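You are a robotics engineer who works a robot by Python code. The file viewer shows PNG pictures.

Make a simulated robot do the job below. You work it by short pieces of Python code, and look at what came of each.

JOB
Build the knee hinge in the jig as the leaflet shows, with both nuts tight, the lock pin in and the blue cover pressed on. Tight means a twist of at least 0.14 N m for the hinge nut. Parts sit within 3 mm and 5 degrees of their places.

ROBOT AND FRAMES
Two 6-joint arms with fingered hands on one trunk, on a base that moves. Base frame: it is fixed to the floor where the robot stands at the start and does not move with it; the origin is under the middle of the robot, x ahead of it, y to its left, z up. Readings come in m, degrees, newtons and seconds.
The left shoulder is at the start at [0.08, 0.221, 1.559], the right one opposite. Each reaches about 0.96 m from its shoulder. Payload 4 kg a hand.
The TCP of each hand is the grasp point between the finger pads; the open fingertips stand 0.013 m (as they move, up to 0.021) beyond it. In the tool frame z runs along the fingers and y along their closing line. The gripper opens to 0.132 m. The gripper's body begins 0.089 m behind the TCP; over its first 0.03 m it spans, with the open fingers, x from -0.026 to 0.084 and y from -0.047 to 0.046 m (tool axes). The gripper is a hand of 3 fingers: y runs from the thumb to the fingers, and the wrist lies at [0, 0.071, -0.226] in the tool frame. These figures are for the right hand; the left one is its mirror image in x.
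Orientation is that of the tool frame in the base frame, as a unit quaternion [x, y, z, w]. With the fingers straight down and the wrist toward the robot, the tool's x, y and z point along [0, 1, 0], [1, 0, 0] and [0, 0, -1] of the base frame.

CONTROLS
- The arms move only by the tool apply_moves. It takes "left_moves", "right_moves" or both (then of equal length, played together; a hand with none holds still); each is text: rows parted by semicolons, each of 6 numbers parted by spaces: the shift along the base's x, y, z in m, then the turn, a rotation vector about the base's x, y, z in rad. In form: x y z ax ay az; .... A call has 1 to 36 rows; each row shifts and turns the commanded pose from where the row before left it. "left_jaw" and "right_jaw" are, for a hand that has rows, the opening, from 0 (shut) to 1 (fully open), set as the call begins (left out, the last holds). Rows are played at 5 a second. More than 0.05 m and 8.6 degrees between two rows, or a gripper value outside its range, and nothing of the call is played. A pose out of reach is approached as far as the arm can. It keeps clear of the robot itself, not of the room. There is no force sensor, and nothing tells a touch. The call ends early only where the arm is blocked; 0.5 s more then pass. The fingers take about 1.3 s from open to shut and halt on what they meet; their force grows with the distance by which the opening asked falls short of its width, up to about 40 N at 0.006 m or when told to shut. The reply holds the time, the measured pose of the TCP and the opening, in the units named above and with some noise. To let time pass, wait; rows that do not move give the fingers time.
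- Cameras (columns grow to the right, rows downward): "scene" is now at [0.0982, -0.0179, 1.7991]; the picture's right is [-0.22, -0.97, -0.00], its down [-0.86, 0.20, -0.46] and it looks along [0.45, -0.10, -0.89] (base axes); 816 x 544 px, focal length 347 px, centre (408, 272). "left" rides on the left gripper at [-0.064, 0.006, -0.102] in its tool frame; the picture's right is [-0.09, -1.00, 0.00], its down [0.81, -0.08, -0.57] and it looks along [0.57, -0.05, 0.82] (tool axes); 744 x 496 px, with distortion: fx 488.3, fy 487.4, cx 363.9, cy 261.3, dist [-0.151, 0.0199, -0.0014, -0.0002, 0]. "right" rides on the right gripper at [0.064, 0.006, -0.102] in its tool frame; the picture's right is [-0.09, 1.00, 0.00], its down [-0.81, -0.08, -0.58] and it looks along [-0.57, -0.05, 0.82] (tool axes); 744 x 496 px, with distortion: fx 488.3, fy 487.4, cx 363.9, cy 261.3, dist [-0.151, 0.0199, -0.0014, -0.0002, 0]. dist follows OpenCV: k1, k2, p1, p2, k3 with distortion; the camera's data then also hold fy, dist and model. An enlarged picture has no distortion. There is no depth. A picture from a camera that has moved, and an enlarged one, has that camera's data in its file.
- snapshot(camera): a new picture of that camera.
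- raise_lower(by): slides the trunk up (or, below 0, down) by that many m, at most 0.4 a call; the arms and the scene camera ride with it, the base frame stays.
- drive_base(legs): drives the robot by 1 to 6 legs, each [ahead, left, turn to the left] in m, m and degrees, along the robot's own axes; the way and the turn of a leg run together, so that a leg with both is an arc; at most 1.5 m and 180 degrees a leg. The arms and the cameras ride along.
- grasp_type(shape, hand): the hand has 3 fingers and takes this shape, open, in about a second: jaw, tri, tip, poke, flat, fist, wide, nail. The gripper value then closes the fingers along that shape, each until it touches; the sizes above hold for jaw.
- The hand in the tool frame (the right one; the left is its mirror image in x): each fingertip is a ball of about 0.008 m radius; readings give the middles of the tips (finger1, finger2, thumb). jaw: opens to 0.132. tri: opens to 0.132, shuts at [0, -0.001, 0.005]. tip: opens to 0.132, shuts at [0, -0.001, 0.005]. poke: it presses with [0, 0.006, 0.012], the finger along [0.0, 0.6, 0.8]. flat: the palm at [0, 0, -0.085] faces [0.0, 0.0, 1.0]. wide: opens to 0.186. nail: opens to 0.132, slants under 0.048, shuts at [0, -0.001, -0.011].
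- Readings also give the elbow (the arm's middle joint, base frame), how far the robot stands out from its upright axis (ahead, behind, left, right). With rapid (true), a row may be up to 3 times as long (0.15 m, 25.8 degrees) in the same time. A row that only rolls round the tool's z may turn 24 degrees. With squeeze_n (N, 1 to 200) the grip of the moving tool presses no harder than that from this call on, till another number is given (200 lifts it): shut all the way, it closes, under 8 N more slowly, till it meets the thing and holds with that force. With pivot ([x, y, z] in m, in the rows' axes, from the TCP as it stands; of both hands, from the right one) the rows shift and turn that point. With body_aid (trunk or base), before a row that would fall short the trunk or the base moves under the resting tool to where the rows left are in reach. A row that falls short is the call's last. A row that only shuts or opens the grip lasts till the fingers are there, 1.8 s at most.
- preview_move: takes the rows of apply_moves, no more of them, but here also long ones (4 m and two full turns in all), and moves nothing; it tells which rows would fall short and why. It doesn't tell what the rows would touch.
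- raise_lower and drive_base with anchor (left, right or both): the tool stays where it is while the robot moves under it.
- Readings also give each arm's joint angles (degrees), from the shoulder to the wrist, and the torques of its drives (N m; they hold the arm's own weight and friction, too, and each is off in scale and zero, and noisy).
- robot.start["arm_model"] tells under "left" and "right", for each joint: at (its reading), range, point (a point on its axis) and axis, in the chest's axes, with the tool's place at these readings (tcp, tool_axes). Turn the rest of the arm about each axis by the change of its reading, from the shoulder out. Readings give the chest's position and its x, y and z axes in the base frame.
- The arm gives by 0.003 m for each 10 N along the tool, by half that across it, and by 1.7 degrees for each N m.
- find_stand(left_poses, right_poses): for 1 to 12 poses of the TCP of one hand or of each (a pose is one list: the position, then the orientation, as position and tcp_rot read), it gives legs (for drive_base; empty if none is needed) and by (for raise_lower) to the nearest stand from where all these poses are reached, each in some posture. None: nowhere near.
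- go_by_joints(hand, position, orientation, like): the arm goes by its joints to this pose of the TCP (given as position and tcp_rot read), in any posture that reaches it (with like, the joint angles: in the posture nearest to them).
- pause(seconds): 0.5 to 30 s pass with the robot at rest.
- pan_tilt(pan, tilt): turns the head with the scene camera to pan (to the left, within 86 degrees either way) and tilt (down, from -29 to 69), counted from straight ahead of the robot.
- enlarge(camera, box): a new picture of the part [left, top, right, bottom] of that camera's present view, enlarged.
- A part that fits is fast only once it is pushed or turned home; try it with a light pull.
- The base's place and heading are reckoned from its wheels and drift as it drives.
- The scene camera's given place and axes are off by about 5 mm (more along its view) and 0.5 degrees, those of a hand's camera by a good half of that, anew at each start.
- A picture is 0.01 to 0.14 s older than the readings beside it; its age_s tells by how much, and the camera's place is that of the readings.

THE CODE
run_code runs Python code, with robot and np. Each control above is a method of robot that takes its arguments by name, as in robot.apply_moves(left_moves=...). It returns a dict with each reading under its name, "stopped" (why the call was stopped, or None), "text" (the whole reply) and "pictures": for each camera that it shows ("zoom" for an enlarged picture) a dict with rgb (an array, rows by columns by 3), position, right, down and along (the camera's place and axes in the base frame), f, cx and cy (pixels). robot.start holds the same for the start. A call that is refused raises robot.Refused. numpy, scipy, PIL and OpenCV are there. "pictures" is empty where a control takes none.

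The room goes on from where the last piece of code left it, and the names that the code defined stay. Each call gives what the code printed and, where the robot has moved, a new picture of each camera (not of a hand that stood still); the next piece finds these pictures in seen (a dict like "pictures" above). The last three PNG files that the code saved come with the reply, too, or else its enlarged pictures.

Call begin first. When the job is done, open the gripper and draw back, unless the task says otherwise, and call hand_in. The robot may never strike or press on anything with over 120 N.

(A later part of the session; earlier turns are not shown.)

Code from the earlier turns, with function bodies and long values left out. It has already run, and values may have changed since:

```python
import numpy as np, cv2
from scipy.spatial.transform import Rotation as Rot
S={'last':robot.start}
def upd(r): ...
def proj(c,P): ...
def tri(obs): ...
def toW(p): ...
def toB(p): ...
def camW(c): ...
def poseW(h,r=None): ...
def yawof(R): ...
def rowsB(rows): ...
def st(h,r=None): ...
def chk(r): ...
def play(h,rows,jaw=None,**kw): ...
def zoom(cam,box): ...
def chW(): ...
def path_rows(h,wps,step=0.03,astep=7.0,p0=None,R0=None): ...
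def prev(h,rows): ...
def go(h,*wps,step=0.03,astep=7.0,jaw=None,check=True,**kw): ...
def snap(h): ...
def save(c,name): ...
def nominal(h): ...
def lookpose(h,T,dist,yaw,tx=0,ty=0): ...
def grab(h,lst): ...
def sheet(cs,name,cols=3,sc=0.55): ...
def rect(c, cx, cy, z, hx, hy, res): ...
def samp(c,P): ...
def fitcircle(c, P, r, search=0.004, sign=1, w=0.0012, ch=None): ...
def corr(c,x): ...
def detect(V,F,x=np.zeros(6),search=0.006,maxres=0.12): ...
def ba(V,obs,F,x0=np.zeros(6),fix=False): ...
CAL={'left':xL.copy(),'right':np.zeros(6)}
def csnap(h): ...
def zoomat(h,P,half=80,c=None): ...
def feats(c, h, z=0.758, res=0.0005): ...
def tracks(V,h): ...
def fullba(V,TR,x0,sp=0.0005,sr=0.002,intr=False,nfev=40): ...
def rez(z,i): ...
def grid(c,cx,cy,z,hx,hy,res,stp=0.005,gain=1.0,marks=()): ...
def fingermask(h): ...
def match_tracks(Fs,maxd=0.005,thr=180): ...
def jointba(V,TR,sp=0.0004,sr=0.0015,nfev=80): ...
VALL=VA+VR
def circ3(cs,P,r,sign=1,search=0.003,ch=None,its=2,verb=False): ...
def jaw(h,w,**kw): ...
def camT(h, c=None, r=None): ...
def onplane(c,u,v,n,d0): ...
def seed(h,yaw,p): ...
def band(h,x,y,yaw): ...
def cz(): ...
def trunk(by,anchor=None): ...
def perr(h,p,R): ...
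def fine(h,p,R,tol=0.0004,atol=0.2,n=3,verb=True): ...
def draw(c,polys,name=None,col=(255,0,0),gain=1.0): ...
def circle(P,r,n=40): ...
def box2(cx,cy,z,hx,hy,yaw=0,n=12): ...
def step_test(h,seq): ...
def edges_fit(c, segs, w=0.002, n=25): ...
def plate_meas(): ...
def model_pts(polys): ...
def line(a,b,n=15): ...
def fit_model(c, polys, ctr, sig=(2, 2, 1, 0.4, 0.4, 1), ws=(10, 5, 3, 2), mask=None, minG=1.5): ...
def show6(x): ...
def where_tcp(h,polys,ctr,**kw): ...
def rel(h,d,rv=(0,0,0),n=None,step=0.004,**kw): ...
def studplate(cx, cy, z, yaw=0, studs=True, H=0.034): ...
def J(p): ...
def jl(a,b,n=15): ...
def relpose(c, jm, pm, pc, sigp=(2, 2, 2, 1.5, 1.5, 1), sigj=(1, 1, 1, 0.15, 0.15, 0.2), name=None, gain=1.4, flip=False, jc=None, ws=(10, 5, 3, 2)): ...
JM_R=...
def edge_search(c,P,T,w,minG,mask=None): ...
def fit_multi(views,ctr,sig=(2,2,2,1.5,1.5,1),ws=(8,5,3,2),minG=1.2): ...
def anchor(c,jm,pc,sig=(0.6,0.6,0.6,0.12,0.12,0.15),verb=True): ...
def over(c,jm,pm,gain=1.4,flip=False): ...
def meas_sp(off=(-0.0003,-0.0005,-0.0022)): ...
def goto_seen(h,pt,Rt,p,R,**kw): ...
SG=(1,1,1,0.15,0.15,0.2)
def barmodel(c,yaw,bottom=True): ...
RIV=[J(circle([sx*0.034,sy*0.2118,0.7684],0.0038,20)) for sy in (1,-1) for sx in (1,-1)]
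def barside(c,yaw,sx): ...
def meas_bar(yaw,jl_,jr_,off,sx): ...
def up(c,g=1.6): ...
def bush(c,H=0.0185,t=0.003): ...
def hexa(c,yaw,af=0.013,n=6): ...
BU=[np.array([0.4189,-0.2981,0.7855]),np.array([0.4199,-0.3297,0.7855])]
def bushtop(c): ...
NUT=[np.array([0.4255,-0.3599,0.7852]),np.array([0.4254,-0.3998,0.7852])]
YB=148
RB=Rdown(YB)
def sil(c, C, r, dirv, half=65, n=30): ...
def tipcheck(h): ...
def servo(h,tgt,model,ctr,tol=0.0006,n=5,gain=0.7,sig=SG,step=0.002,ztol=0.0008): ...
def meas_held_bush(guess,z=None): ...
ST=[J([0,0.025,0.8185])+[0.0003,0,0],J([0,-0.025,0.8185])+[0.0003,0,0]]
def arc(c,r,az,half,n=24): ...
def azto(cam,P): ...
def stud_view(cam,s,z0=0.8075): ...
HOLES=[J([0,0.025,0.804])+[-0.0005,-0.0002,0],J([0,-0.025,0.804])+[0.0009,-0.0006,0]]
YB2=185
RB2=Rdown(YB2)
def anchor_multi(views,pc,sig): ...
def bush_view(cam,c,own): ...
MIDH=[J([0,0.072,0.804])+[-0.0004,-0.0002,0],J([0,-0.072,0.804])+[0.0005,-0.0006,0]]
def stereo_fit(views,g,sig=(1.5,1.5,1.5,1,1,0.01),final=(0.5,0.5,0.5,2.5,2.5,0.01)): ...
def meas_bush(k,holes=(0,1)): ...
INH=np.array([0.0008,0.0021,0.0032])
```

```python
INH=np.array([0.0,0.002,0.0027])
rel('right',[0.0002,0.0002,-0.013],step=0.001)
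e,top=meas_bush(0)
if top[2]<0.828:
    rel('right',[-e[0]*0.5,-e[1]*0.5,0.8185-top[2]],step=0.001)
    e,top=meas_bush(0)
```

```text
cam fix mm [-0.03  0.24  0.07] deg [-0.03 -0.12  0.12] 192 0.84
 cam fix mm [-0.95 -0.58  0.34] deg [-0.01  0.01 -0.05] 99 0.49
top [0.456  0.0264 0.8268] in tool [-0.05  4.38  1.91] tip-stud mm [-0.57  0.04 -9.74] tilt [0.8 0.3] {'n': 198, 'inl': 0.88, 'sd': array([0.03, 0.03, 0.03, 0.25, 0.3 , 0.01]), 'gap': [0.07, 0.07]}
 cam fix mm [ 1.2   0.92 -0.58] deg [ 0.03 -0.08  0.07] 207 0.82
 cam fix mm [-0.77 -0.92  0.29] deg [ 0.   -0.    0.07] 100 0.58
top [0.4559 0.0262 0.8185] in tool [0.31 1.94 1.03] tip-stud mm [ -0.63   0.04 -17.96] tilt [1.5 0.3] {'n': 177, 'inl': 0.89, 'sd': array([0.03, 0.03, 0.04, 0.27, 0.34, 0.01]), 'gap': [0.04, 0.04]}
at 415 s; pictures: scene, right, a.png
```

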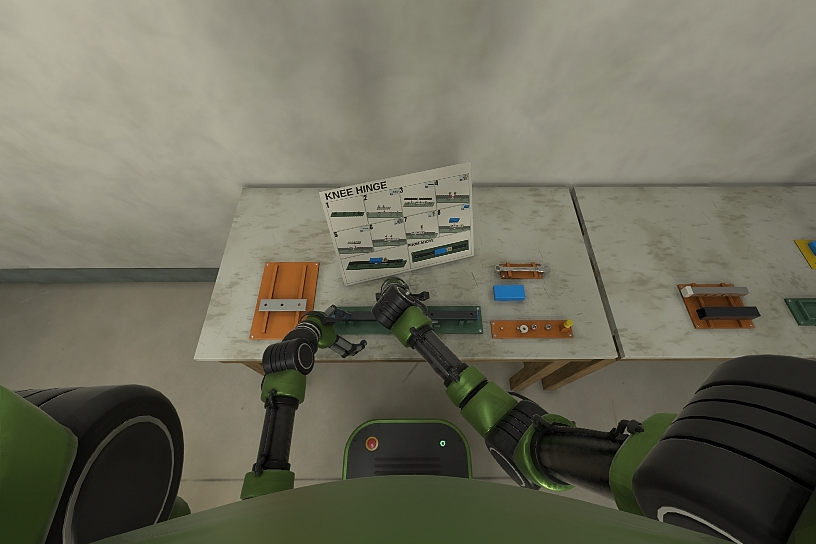

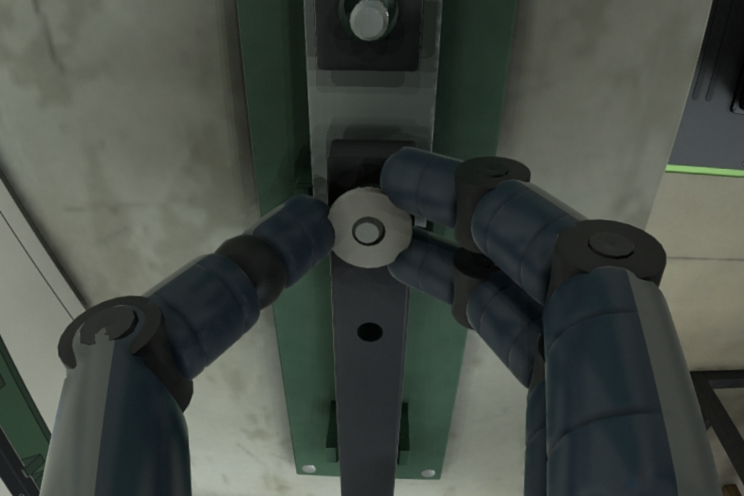

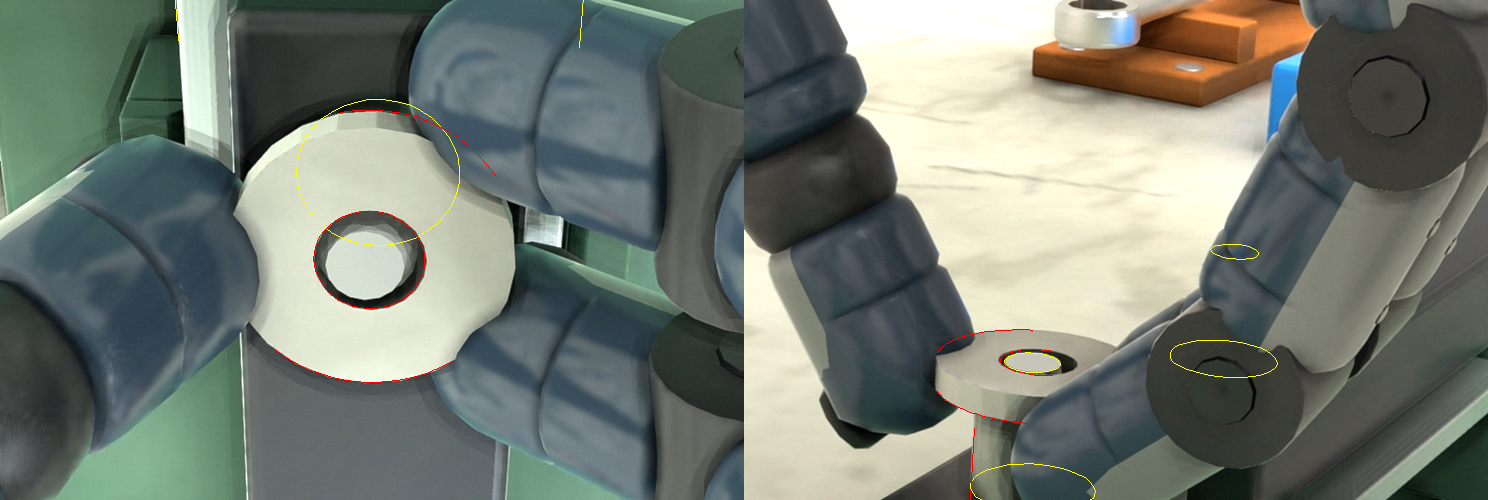

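```python
rel('right',[0,0,-0.002],n=3)
r=jaw('right',0.03); rel('right',[0,0,0.035],step=0.005)
upd(robot.pause(seconds=0.5)); zl=zoomat('left',[0.456,0.01,0.812],75); save(up(zl,1.8),'a.png')
```

```text
at 420 s; pictures: scene, right, a.png
```

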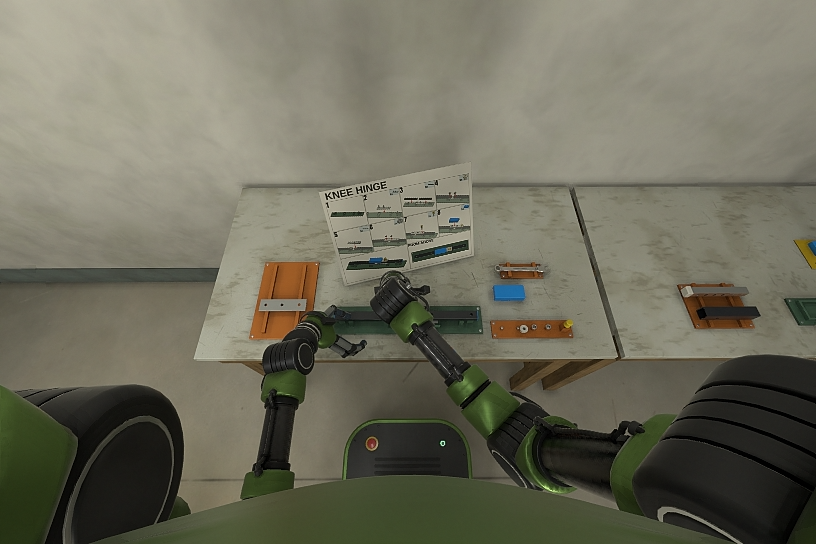

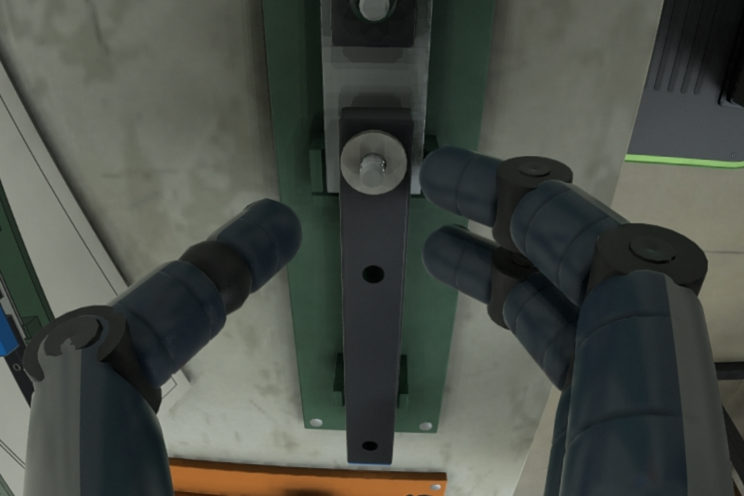

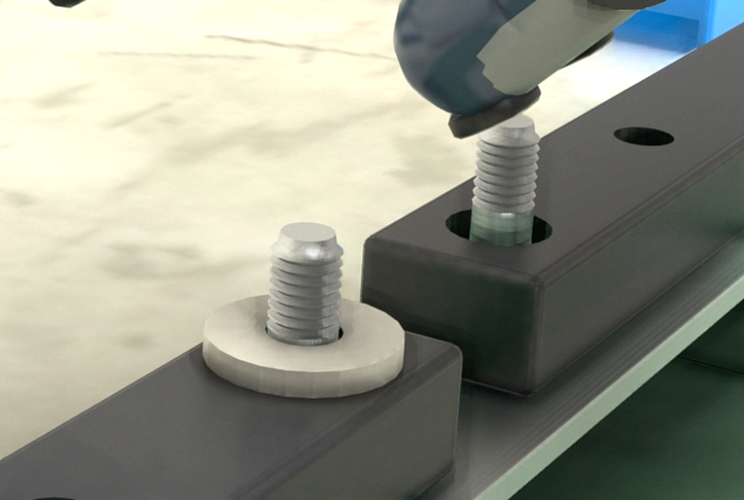

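```python
tgt=BU[1]-RB@np.array([-0.0003,0.002,0.0028])
go('right',([0.45,-0.08,0.87],YB),(tgt+[0,0,0.07],YB),step=0.025); jaw('right',0.028)
go('right',(tgt+[0,0,0.02],YB),step=0.006)
TM2=bushtop(BU[1])+[circle(NUT[0],0.0043,24),circle(NUT[1],0.0043,24)]
pt,Rt,c,pl,e=servo('right',tgt,TM2,BU[1],tol=0.0009,n=4,gain=0.5); draw(c,pl,'a.png',gain=1.3);
```

```text
read [ 0.421  -0.3299  0.8066] seen [ 0.4209 -0.3284  0.8073] yaw 148.02 z [ 0.002  0.001 -1.   ] {'n': 107, 'inl': 0.94, 'sd': array([0.09, 0.07, 0.21, 0.14, 0.15, 0.1 ])}
read [ 0.4208 -0.3317  0.7892] seen [ 0.4201 -0.3311  0.7889] yaw 148.00 z [ 0.002  0.002 -1.   ] {'n': 112, 'inl': 0.98, 'sd': array([0.07, 0.06, 0.15, 0.13, 0.15, 0.09])}
read [ 0.4214 -0.3319  0.7893] seen [ 0.4212 -0.3321  0.7887] yaw 148.02 z [ 0.002  0.001 -1.   ] {'n': 109, 'inl': 1.0, 'sd': array([0.07, 0.06, 0.15, 0.13, 0.15, 0.09])}
read [ 0.4219 -0.3314  0.7881] seen [ 0.4221 -0.3321  0.788 ] yaw 147.96 z [ 0.002  0.002 -1.   ] {'n': 109, 'inl': 0.99, 'sd': array([0.07, 0.06, 0.15, 0.14, 0.15, 0.1 ])}
read [ 0.4229 -0.3312  0.7883] seen [ 0.4231 -0.3319  0.7882] yaw 147.95 z [ 0.002  0.002 -1.   ] {'n': 109, 'inl': 0.99, 'sd': array([0.07, 0.06, 0.15, 0.13, 0.15, 0.1 ])}
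left over mm [-1.65  0.85  0.12]
at 434 s; pictures: scene, right, a.png
```

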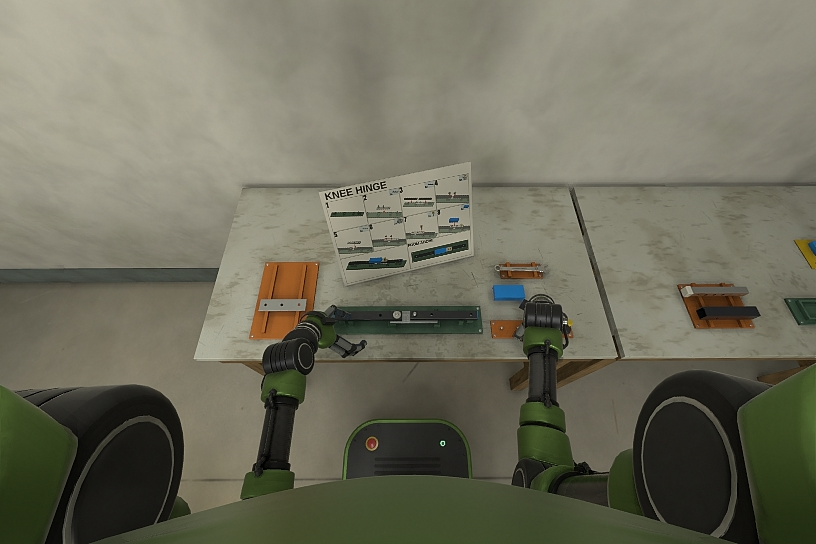

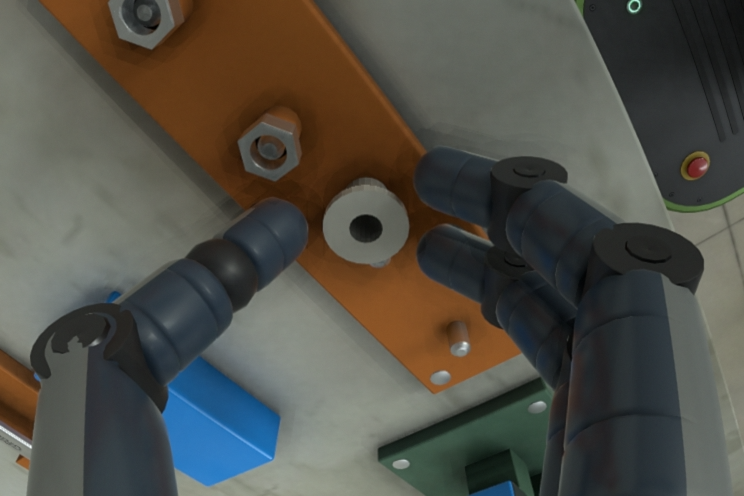

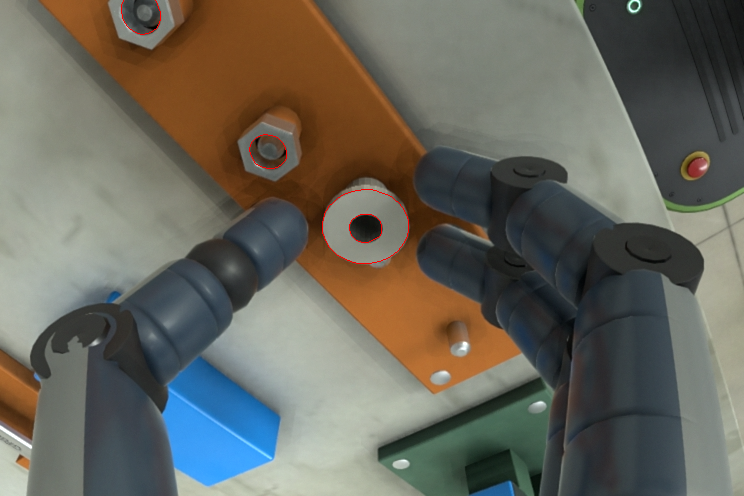

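```python
MOUNT={}
for h in ('left','right'):
    ps=[];Rs=[]
    for c0 in VALL:
        if c0['hand']!=h: continue
        c=corr(c0,CAL[h]); p,R=c0['tcp']; ps.append(R.T@(c['position']-p)); Rs.append(R.T@np.c_[c['right'],c['down'],c['along']])
    ps=np.array(ps); Rm=Rot.from_matrix(Rs).mean(); print(h,ps.mean(0)*1000,ps.std(0)*1000,np.degrees((Rot.from_matrix(Rs)*Rm.inv()).as_rotvec().std(0)))
    MOUNT[h]=(ps.mean(0),Rm.as_matrix())
def tcp_of(h,c):
    pm,Rm=MOUNT[h]; R=np.c_[c['right'],c['down'],c['along']]@Rm.T; return c['position']-R@pm,R
def where_tcp(h,polys,ctr,sig=SG,verb=True):
    r=upd(robot.pause(seconds=0.5)); c=csnap(h); d=anchor(c,polys,ctr,sig=sig,verb=False); pt,Rt=tcp_of(h,d)
    if verb: print('read',poseW(h)[0],'cam',tcp_of(h,c)[0],'seen',pt,'yaw %.2f'%yawof(Rt),'z',Rt[:,2].round(3))
    return pt,Rt,d,polys
pt,Rt,c,pl=where_tcp('right',TM2,BU[1]); print((Rt.T@(BU[1]-pt)*1000).round(2))
```

```text
left [ -63.332     6.4442 -104.5124] [0.8399 0.8761 0.6723] [0.0894 0.0701 0.0752]
right [  65.448     7.9017 -103.0063] [0.7234 1.1068 0.8128] [0.0747 0.0776 0.0668]
read [ 0.4229 -0.3312  0.7883] cam [ 0.4219 -0.3295  0.7885] seen [ 0.422  -0.3301  0.7884] yaw 148.02 z [ 0.003  0.002 -1.   ]
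[0.8  2.04 2.93]
at 435 s; pictures: scene
```

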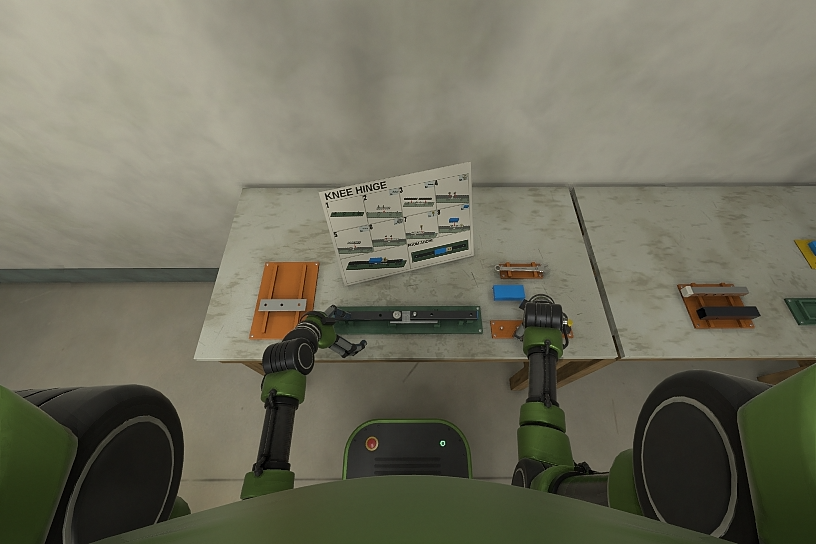

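```python
def meas_bush(k,holes=(0,1)):
    upd(robot.pause(seconds=0.5)); mid=(ST[0]+ST[1])/2
    cr0=csnap('right'); cl0=csnap('left'); p,R=tcp_of('right',cr0); g=p+R@INH
    cr=zoomat('right',g,110,cr0); cl=zoomat('left',mid+[0,0.0,0.008],75,cl0)
    ar=[circle(ST[1-k],0.003,30)]+[circle(HOLES[i],0.0068,40) for i in holes]+[circle(m,0.0042,30) for m in MIDH]+RIV[:2]+[jl([s*0.0415,-0.08,0.768],[s*0.0415,-0.03,0.768]) for s in (1,-1)]+[jl([s*0.018,-0.08,0.788],[s*0.018,-0.04,0.788]) for s in (1,-1)]
    al=[circle(s,0.003,30) for s in ST]+[circle(HOLES[i],0.0068,40) for i in holes]
    if k==1:
        f0=ST[0]*[1,1,0]+[-0.0002,-0.0001,0.807]; ar+=[arc(f0,0.011,np.pi/2,80)]; al+=[arc(f0,0.011,azto(cl,f0)+np.pi,80)]
    ap=anchor_multi([(cr0,ar)],ST[k],(0.8,0.8,0.8,0.12,0.12,0.15)); cr=ap(cr); cr0=ap(cr0); p,R=tcp_of('right',cr0); g=p+R@INH
    cl=anchor(cl,al,ST[k],sig=(0.8,0.8,0.8,0.12,0.12,0.15))
    mr=bush_view(cr,g,True); ml=bush_view(cl,g,False)
    P,rv,tf,info=stereo_fit([(cr,mr),(cl,ml)],g)
    tip=tf([np.array([g+[0,0,-0.018]])])[0][0]
    print('top',P.round(4),'in tool',(R.T@(P-p)*1000).round(2),'tip-stud mm',((tip-ST[k])*1000).round(2),'tilt',np.degrees(rv[:2]).round(1),info)
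    save(np.hstack([over(cr,ar,tf(mr),1.8),over(cl,al,tf(ml),1.8,flip=True)]),'a.png'); return tip-ST[k],P
r=jaw('right',0.02,squeeze_n=4); r=jaw('right',0,squeeze_n=4); print(r['right_width'],r['right_fingertips'])
rel('right',[0,0,0.016],step=0.002); rel('right',[0,0,0.052],step=0.008)
INH=np.array([0.0004,0.0021,0.0029])
go('right',([0.44,-0.15,0.857],YB),(ST[1]+[0,0,0.036]-RB2@INH,YB2),step=0.02,astep=5)
go('right',(ST[1]+[0,0,0.027]-RB2@INH,YB2),step=0.003); st('right')
e,top=meas_bush(1,holes=(1,))
```

```text
0.0131 [[0.0112, 0.0155, 0.0057], [-0.0123, 0.0144, 0.0047], [-0.0004, -0.0154, 0.0039]]
right p [ 0.455  -0.0242  0.8488] yaw -175.1 z [-0.006  0.001 -1.   ] w 0.0127 q [-32.2, -3.1, 0.0, 94.3, -20.3, -56.4, -146.8] t 447.7
 cam fix mm [ 1.04  1.37 -0.77] deg [ 0.02 -0.01  0.08] 218 0.89
 cam fix mm [-0.91 -0.7   0.4 ] deg [-0.08  0.    0.09] 120 0.88
top [ 0.4523 -0.0235  0.8469] in tool [0.37 3.19 2.73] tip-stud mm [-3.94 -0.32 10.45] tilt [-0.7 -0.5] {'n': 196, 'inl': 0.92, 'sd': array([0.03, 0.03, 0.04, 0.26, 0.36, 0.01]), 'gap': [0.1, 0.1]}
at 448 s; pictures: scene, right, a.png
```

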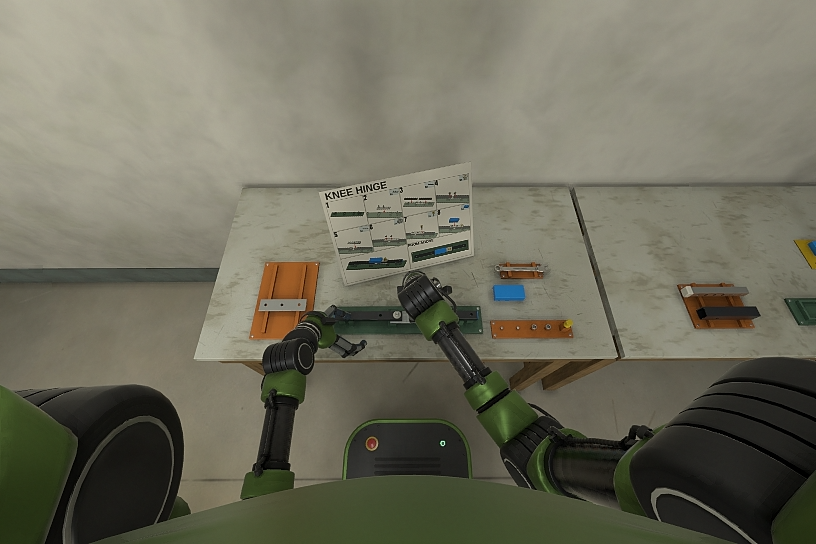

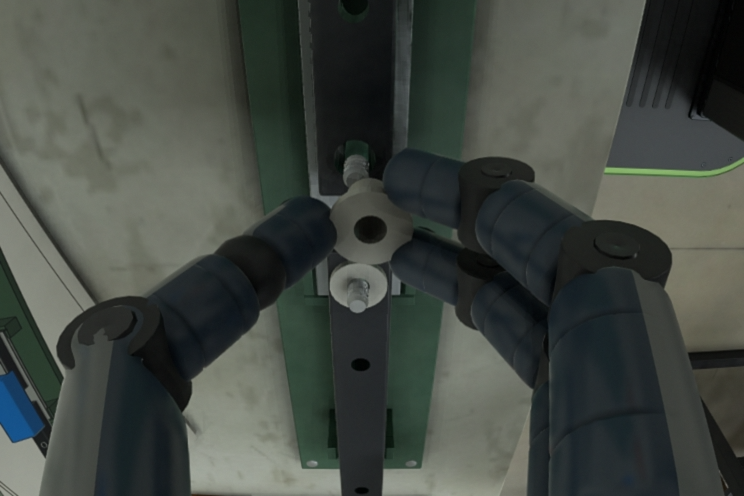

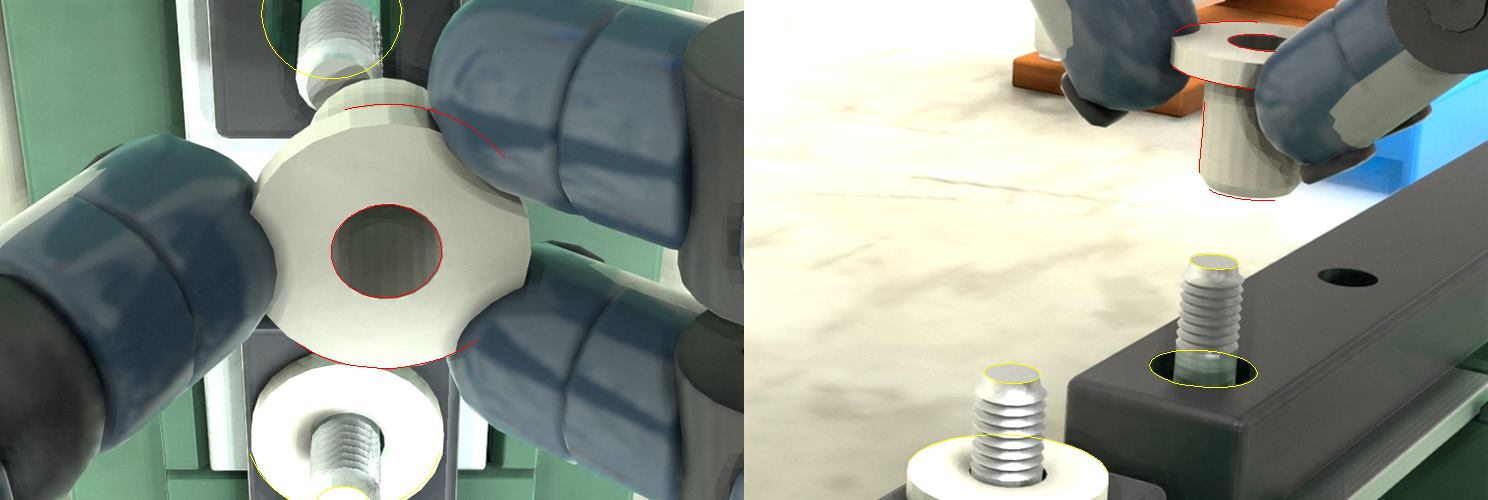

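```python
INH=np.array([0.0004,0.003,0.0028])
rel('right',[0.0039,0.0003,-0.008],n=10)
e,top=meas_bush(1,holes=(1,))
for i in range(3):
    if np.linalg.norm(e[:2])<0.0007: break
    rel('right',[-e[0]*0.8,-e[1]*0.8,0],n=3); e,top=meas_bush(1,holes=(1,))
if np.linalg.norm(e[:2])<0.0007:
    rel('right',[-e[0]*0.5,-e[1]*0.5,0.8265-top[2]],step=0.001); e,top=meas_bush(1,holes=(1,))
```

```text
cam fix mm [-0.57 -0.82 -0.99] deg [0.01 0.01 0.09] 222 0.86
 cam fix mm [-0.95 -0.67  0.43] deg [-0.09  0.01  0.09] 120 0.8
top [ 0.4566 -0.0239  0.8393] in tool [0.43 2.98 2.82] tip-stud mm [ 0.22 -0.28  2.76] tilt [0.6 0.1] {'n': 197, 'inl': 0.9, 'sd': array([0.04, 0.03, 0.04, 0.26, 0.37, 0.01]), 'gap': [0.11, 0.11]}
 cam fix mm [ 0.74  0.86 -0.23] deg [-0.03 -0.02  0.07] 205 0.93
 cam fix mm [-0.84 -0.86  0.31] deg [-0.06  0.    0.07] 120 0.77
top [ 0.4567 -0.0233  0.8263] in tool [0.47 3.15 2.66] tip-stud mm [  0.16   0.09 -10.19] tilt [0.  0.5] {'n': 195, 'inl': 0.89, 'sd': array([0.04, 0.03, 0.04, 0.26, 0.36, 0.01]), 'gap': [0.11, 0.11]}
at 454 s; pictures: scene, right, a.png
```

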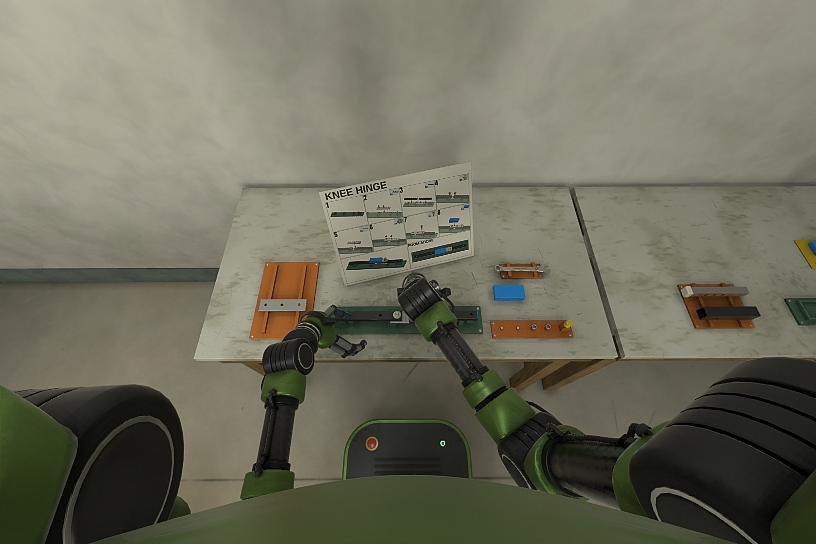

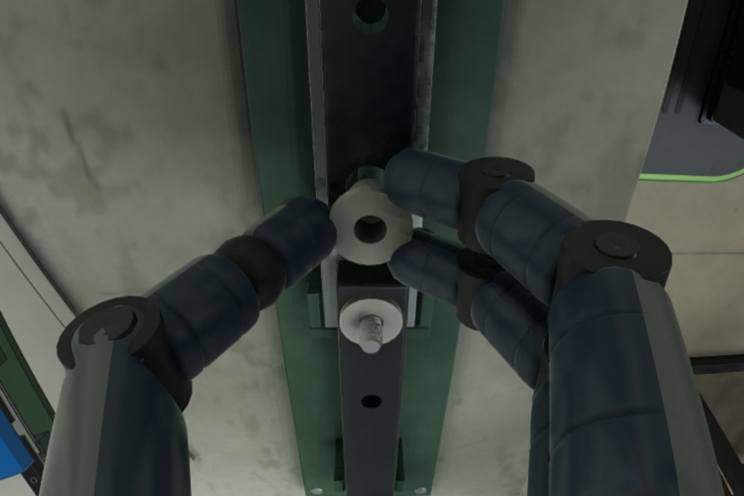

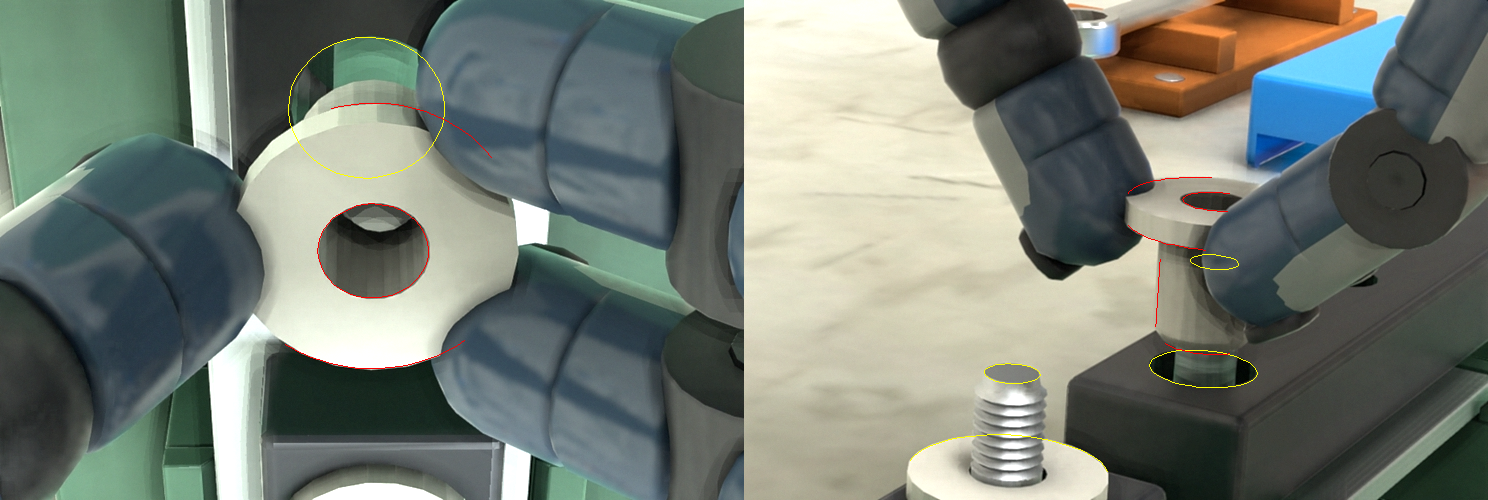

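```python
rel('right',[0.0001,-0.0003,0.8170-top[2]],step=0.001); e,top=meas_bush(1,holes=(1,))
if top[2]<0.8195:
    r=jaw('right',0.03); rel('right',[0,0,0.04],step=0.005)
    upd(robot.pause(seconds=0.5)); zl=zoomat('left',[0.456,0.0,0.808],75); save(up(zl,1.8),'b.png')
```

```text
cam fix mm [-0.17  0.55 -0.85] deg [-0.03 -0.    0.15] 197 0.82
 cam fix mm [-0.97 -0.73  0.39] deg [-0.06  0.    0.06] 117 0.74
top [ 0.4562 -0.0239  0.8169] in tool [0.56 3.18 2.54] tip-stud mm [  0.05  -0.39 -19.61] tilt [ 0.2 -0.7] {'n': 194, 'inl': 0.76, 'sd': array([0.04, 0.03, 0.05, 0.29, 0.4 , 0.01]), 'gap': [0.19, 0.19]}
at 461 s; pictures: scene, right, a.png, b.png
```

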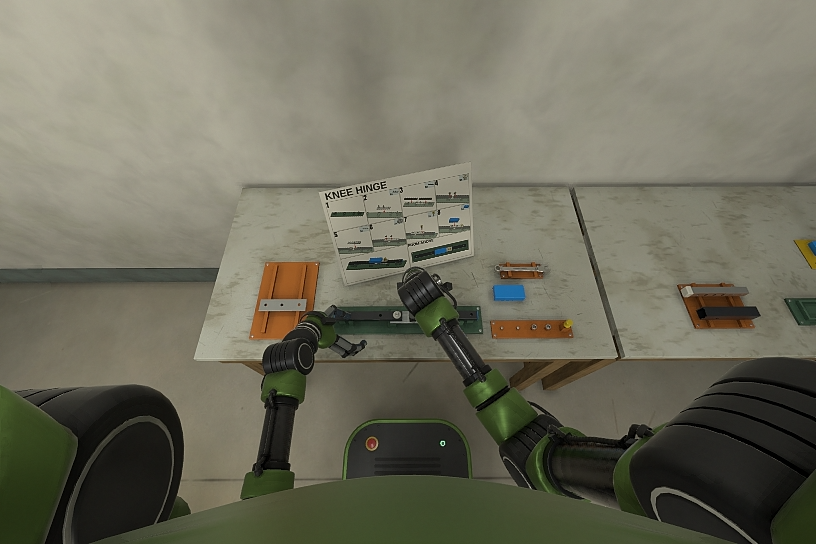

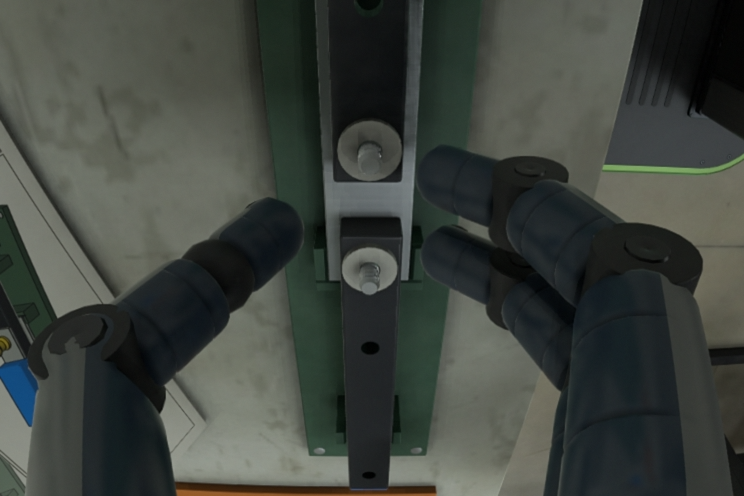

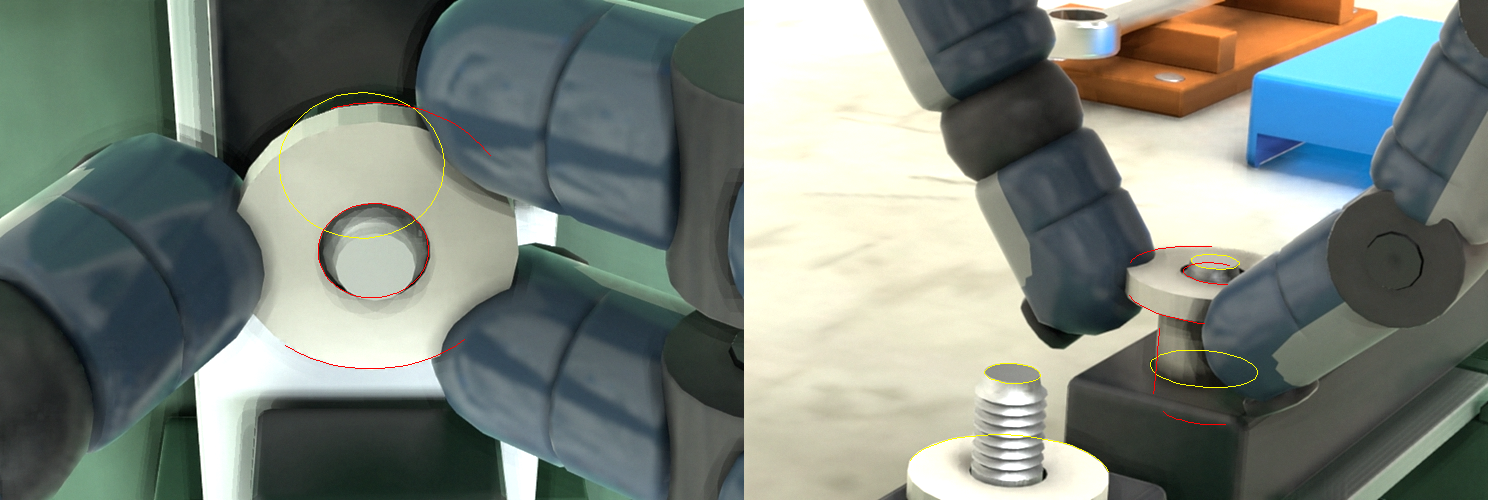

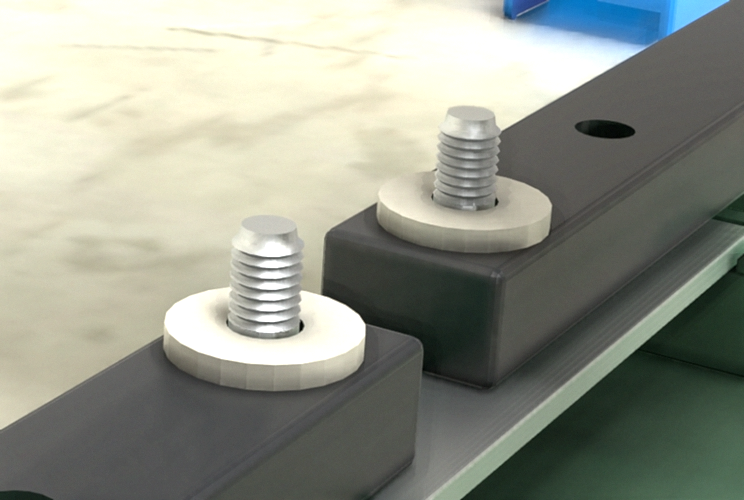

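```python
go('right',([0.42,-0.1,0.89],160),([0.32,-0.27,0.93],120))
jaw('left',0.05)
go('left',([0.41,0.25,0.88],-130),([0.435,0.36,0.855],-100)); st('left')
trunk(1.575-cz(),'left'); print(cz())
go('left',([0.435,0.36,0.855],0),([0.4991,0.3619,0.858],0),astep=6,step=0.015); st('left')
def topplate(c,yaw):
    # at yaw 0 the two stud holes (50 mm apart) lie toward +Y
    Rz=Rot.from_euler('z',yaw,degrees=True).as_matrix()
    pl=[box2(0,0,0,0.018,0.0675,n=25)]+[circle([0,y,0],0.0042,30) for y in (0.0475,-0.0025,-0.0495)]
    return [p@Rz.T+np.array(c) for p in pl]
cT=np.array([0.4988,0.3620,0.7825]); TP0=topplate(cT,179.95)
if S['ok']:
    trunk(-0.05); trunk(1.497-cz(),'left'); print(cz())
    pt,Rt,c,pl=where_tcp('left',TP0,cT); draw(c,pl,'a.png')
```

```text
left p [0.4343 0.3611 0.8551] yaw -100.2 z [ 0.002  0.004 -1.   ] w 0.0506 q [11.8, -5.3, 0.0, 97.5, -37.8, -78.0, -108.3] t 468.4
1.5715
left p [0.4981 0.3608 0.8568] yaw 0.2 z [ 0.002  0.006 -1.   ] w 0.0506 q [16.2, 28.3, 0.0, 36.5, -10.5, -103.3, -14.4] t 475.4
1.4987
read [0.4982 0.3609 0.8077] cam [0.4981 0.3597 0.807 ] seen [0.4977 0.3603 0.8073] yaw 0.27 z [ 0.002  0.007 -1.   ]
at 478 s; pictures: scene, right, left, a.png
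```

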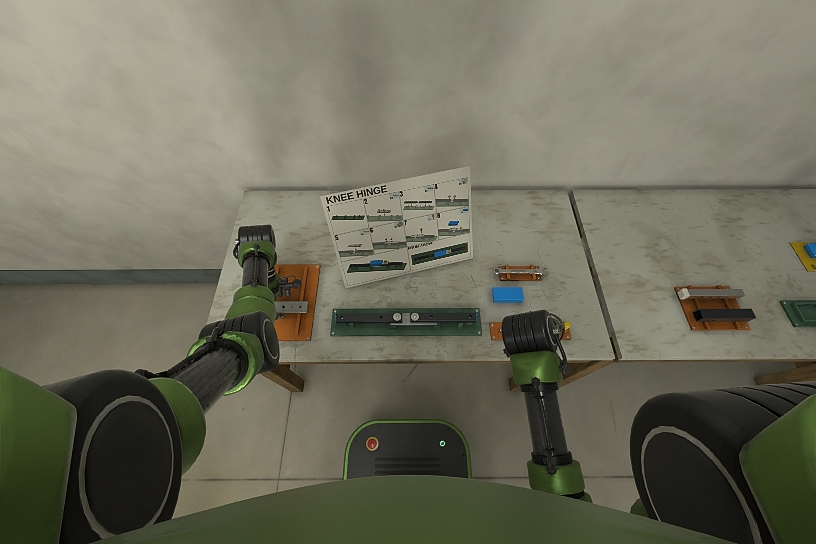

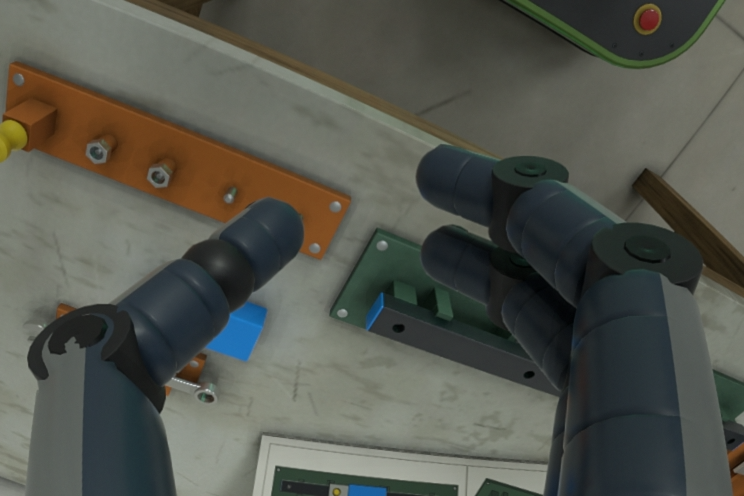

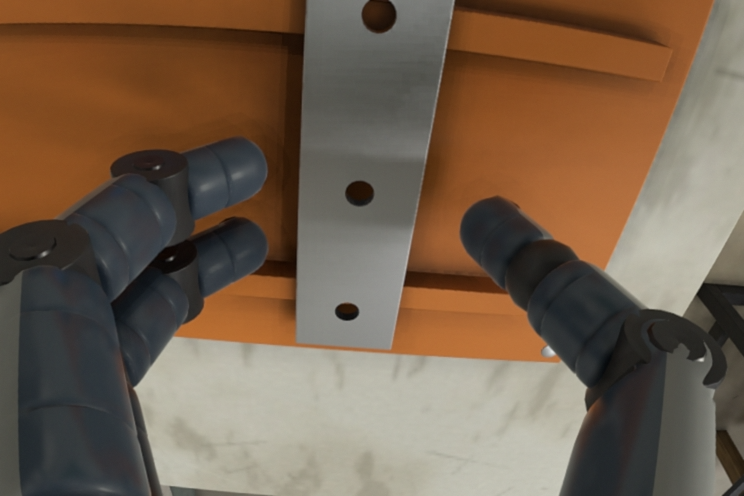

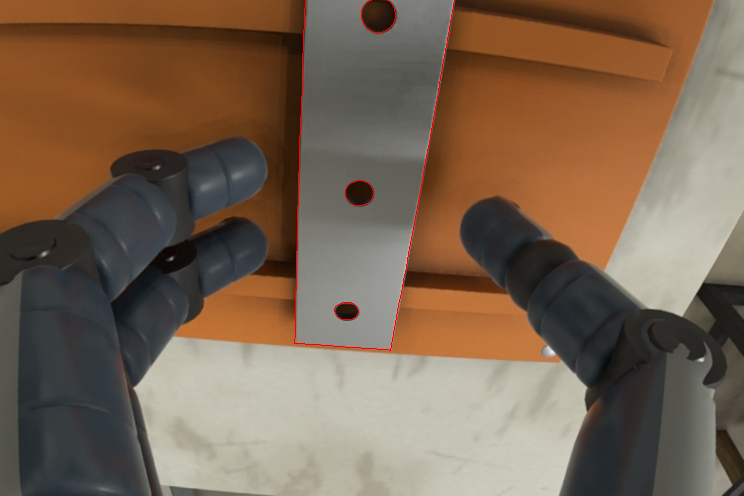

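```python
tgt=np.array([0.4988,0.3620,0.7845])
pt,Rt,c,pl,e=servo('left',tgt,TP0,cT,tol=0.001,n=4,gain=0.7,ztol=0.0007)
if abs(e[2])<0.001 and np.linalg.norm(e)<0.002:
    r=jaw('left',0.040,squeeze_n=8); r=jaw('left',0,squeeze_n=8); print(r['left_width'],r['left_fingertips'])
    r=jaw('left',0,squeeze_n=18); print(r['left_width'],r['left_fingertips'])
    rel('left',[0,0,0.008],step=0.002)
    upd(robot.pause(seconds=0.5)); c=csnap('left'); p,R=tcp_of('left',c); pc=p+[0,0,-0.002]; pm=topplate(pc,180)
    x,tf,info=fit_multi([(c,pm)],pc,sig=(1.5,1.5,1,2,3,1)); print(show6(x),info); draw(c,tf(pm),'a.png')
```

```text
read [0.4982 0.3609 0.8077] cam [0.4982 0.3597 0.807 ] seen [0.4977 0.3603 0.8073] yaw 0.27 z [ 0.002  0.007 -1.   ]
read [0.4995 0.3613 0.7832] cam [0.498  0.3618 0.7839] seen [0.498  0.3616 0.7841] yaw 0.26 z [ 0.001  0.007 -1.   ]
left over mm [0.82 0.4  0.44]
0.0318 [[-0.0124, 0.0234, 0.0046], [0.0122, 0.0244, 0.0047], [-0.0001, -0.0239, 0.0043]]
0.0323 [[-0.0124, 0.0234, 0.0046], [0.0122, 0.0244, 0.0047], [-0.0002, -0.023, 0.0033]]
mm [0.91 0.36 0.94] deg [-1.09  1.17 -0.17] {'n': 154, 'inl': 0.95, 'sd': array([0.04, 0.09, 0.18, 0.14, 0.48, 0.05])}
at 487 s; pictures: scene, left, a.png
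```

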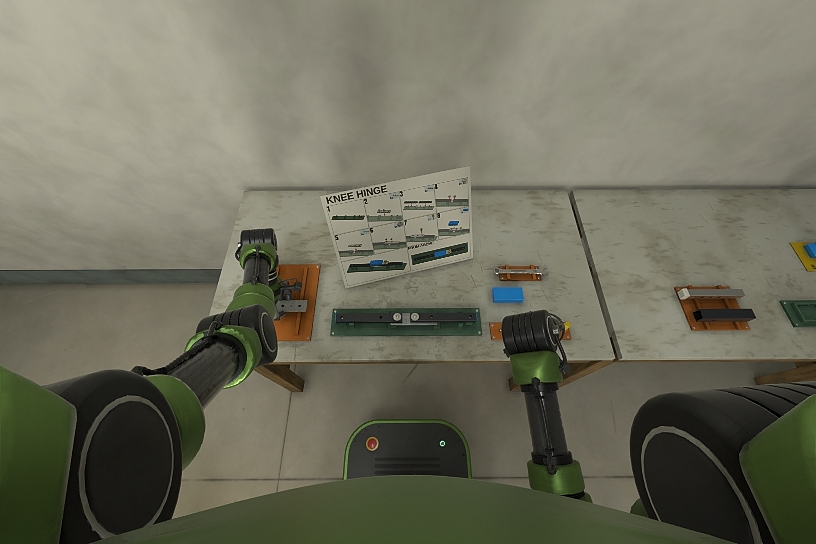

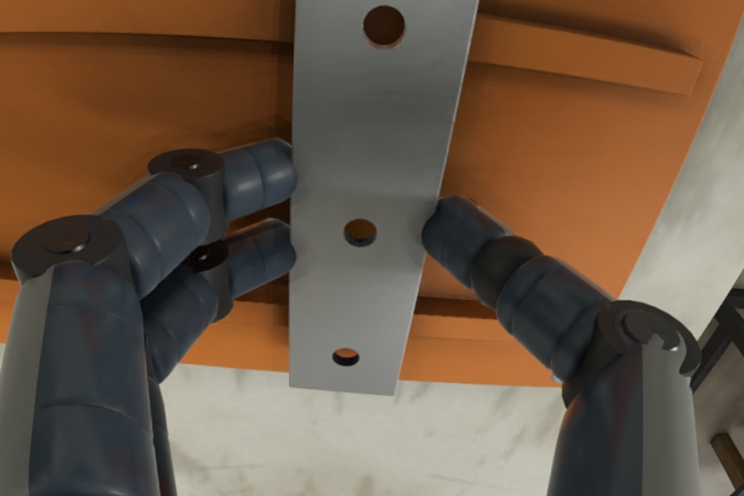

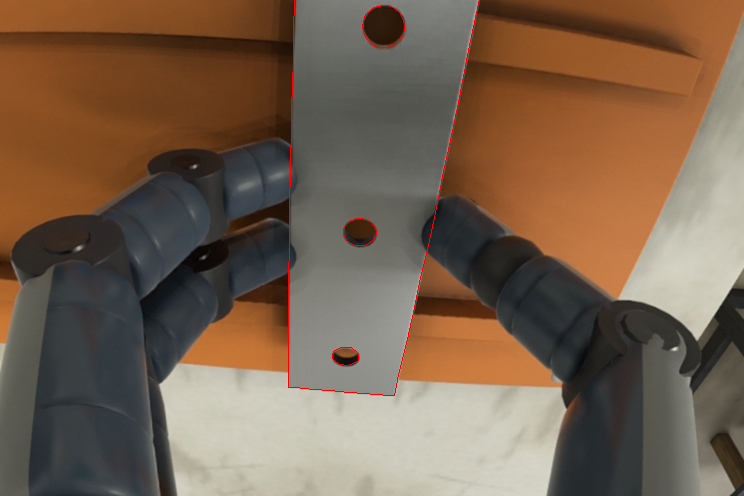

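```python
trunk(0.06); trunk(0.014,'left'); st('left'); print(cz())
go('left',([0.44,0.34,0.85],0),([0.44,0.34,0.85],-90),step=0.015,astep=6)
if S['ok']: go('left',([0.43,0.2,0.852],-115),([0.4564,-0.0209,0.85],-180.1),step=0.02,astep=6); st('left')
if S['ok']:
    trunk(1.51-cz(),'left'); rel('left',[0,0,-0.015],step=0.002)
    p,R=lookpose('right',[0.456,-0.02,0.812],0.27,150,0,-22); print(p,p+R@[0,0.071,-0.226])
    go('right',(p,R)); st('right'); jaw('right',0.09)
```

```text
left p [0.4994 0.3615 0.8522] yaw 0.3 z [ 0.002  0.006 -1.   ] w 0.0319 q [16.3, 28.6, 0.0, 36.0, -10.6, -103.1, -14.5] t 489.3
1.5708
left p [ 0.4559 -0.0218  0.8486] yaw 179.8 z [-0.005 -0.004 -1.   ] w 0.0317 q [-38.1, 4.2, 0.0, 71.0, -32.7, -46.8, -124.9] t 498.5
[ 0.3848 -0.1272  0.8885] [ 0.281  -0.165   1.0981]
right p [ 0.3852 -0.1278  0.8892] yaw 150.2 z [ 0.183  0.326 -0.927] w 0.0287 q [-15.4, -25.9, 0.0, 112.6, -20.3, -45.9, -118.2] t 503.9
at 506 s; pictures: scene, right, left
```

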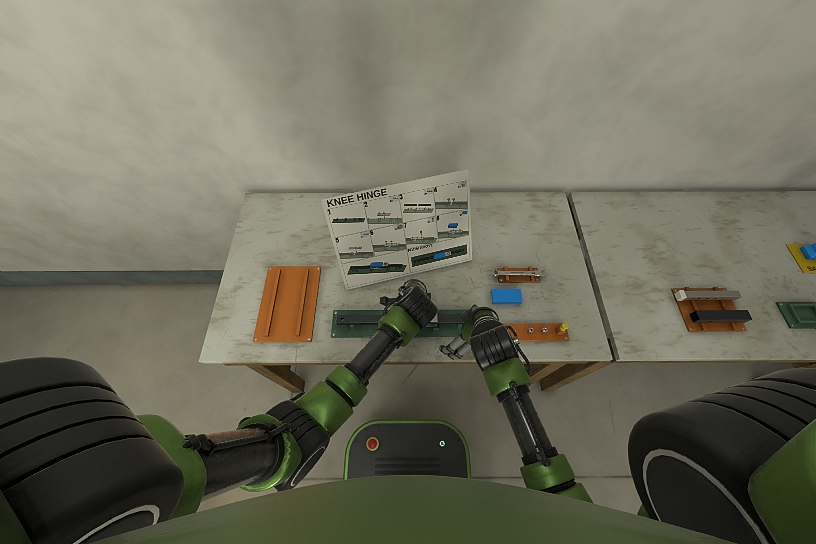

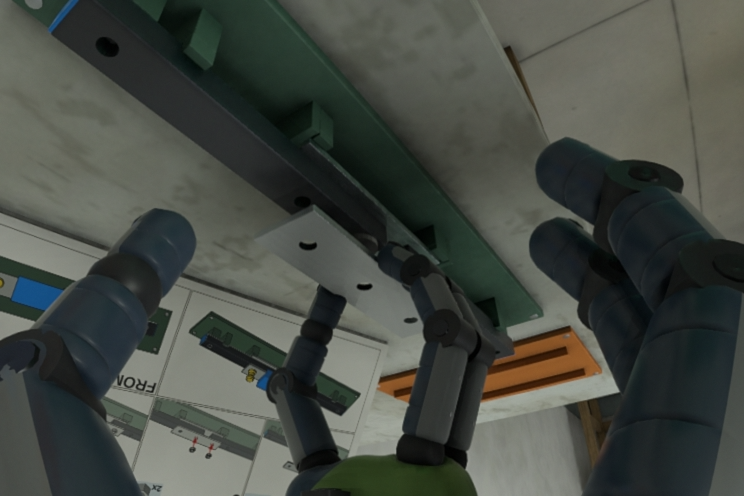

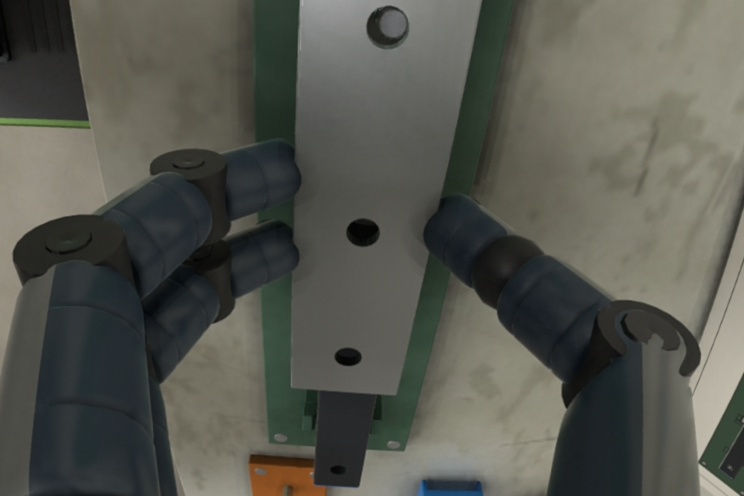

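```python
FARH=[J([0,0.183,0.804]),J([0,-0.183,0.804])]
JL4=[jl([s*0.0415,0.02,0.768],[s*0.0415,-0.03,0.768]) for s in (1,-1)]+[jl([s*0.0415,-0.11,0.768],[s*0.0415,-0.21,0.768]) for s in (1,-1)]+RIV[2:]+[circle(ST[0],0.003,40)]
JR4=[jl([-0.0415,0.2,0.76],[-0.0415,-0.18,0.76],40),circle(FARH[1],0.0042,30),circle(MIDH[1],0.0042,30),RIV[1],RIV[2],JM_R[1],JM_R[2],JM_R[3]]
def meas_top():
    upd(robot.pause(seconds=0.5)); cl=csnap('left'); p,R=tcp_of('left',cl)
    cl=anchor(cl,JL4,p); cr=anchor(csnap('right'),JR4,p); p,R=tcp_of('left',cl); pc=p+[0,0,-0.0012]; pm=topplate(pc,0)
    x,tf,info=fit_multi([(cl,pm),(cr,pm)],pc,sig=(1.5,1.5,1,2,2,1))
    hb=tf([np.array([[0,0.0475,-0.004],[0,-0.0025,-0.004]])+pc])[0]
    print('off',(x[:3]*1000).round(2),'deg',np.degrees(x[3:]).round(2),info); print('holes - studs mm',((hb-np.array(ST))*1000).round(2).tolist())
    z=zoomat('left',ST[0],60)
    save(np.hstack([over(cl,JL4,tf(pm),1.5),over(cr,JR4,tf(pm),1.7,flip=True)]),'a.png'); save(z,'b.png'); return hb-np.array(ST),np.degrees(x[3:])
e,aa=meas_top()
```

```text
cam fix mm [-1.27  0.08  0.2 ] deg [-0.03 -0.02 -0.03] 133 0.92
 cam fix mm [-1.45  0.11 -0.27] deg [0.02 0.05 0.1 ] 140 0.93
off [-0.2  -0.41 -0.26] deg [ 0.9   0.36 -0.57] {'n': 322, 'inl': 0.91, 'sd': array([0.03, 0.05, 0.06, 0.07, 0.33, 0.05])}
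holes - studs mm [[-1.96, 1.26, 9.39], [-2.36, 1.27, 8.61]]
at 506 s; pictures: scene, a.png, b.png
```

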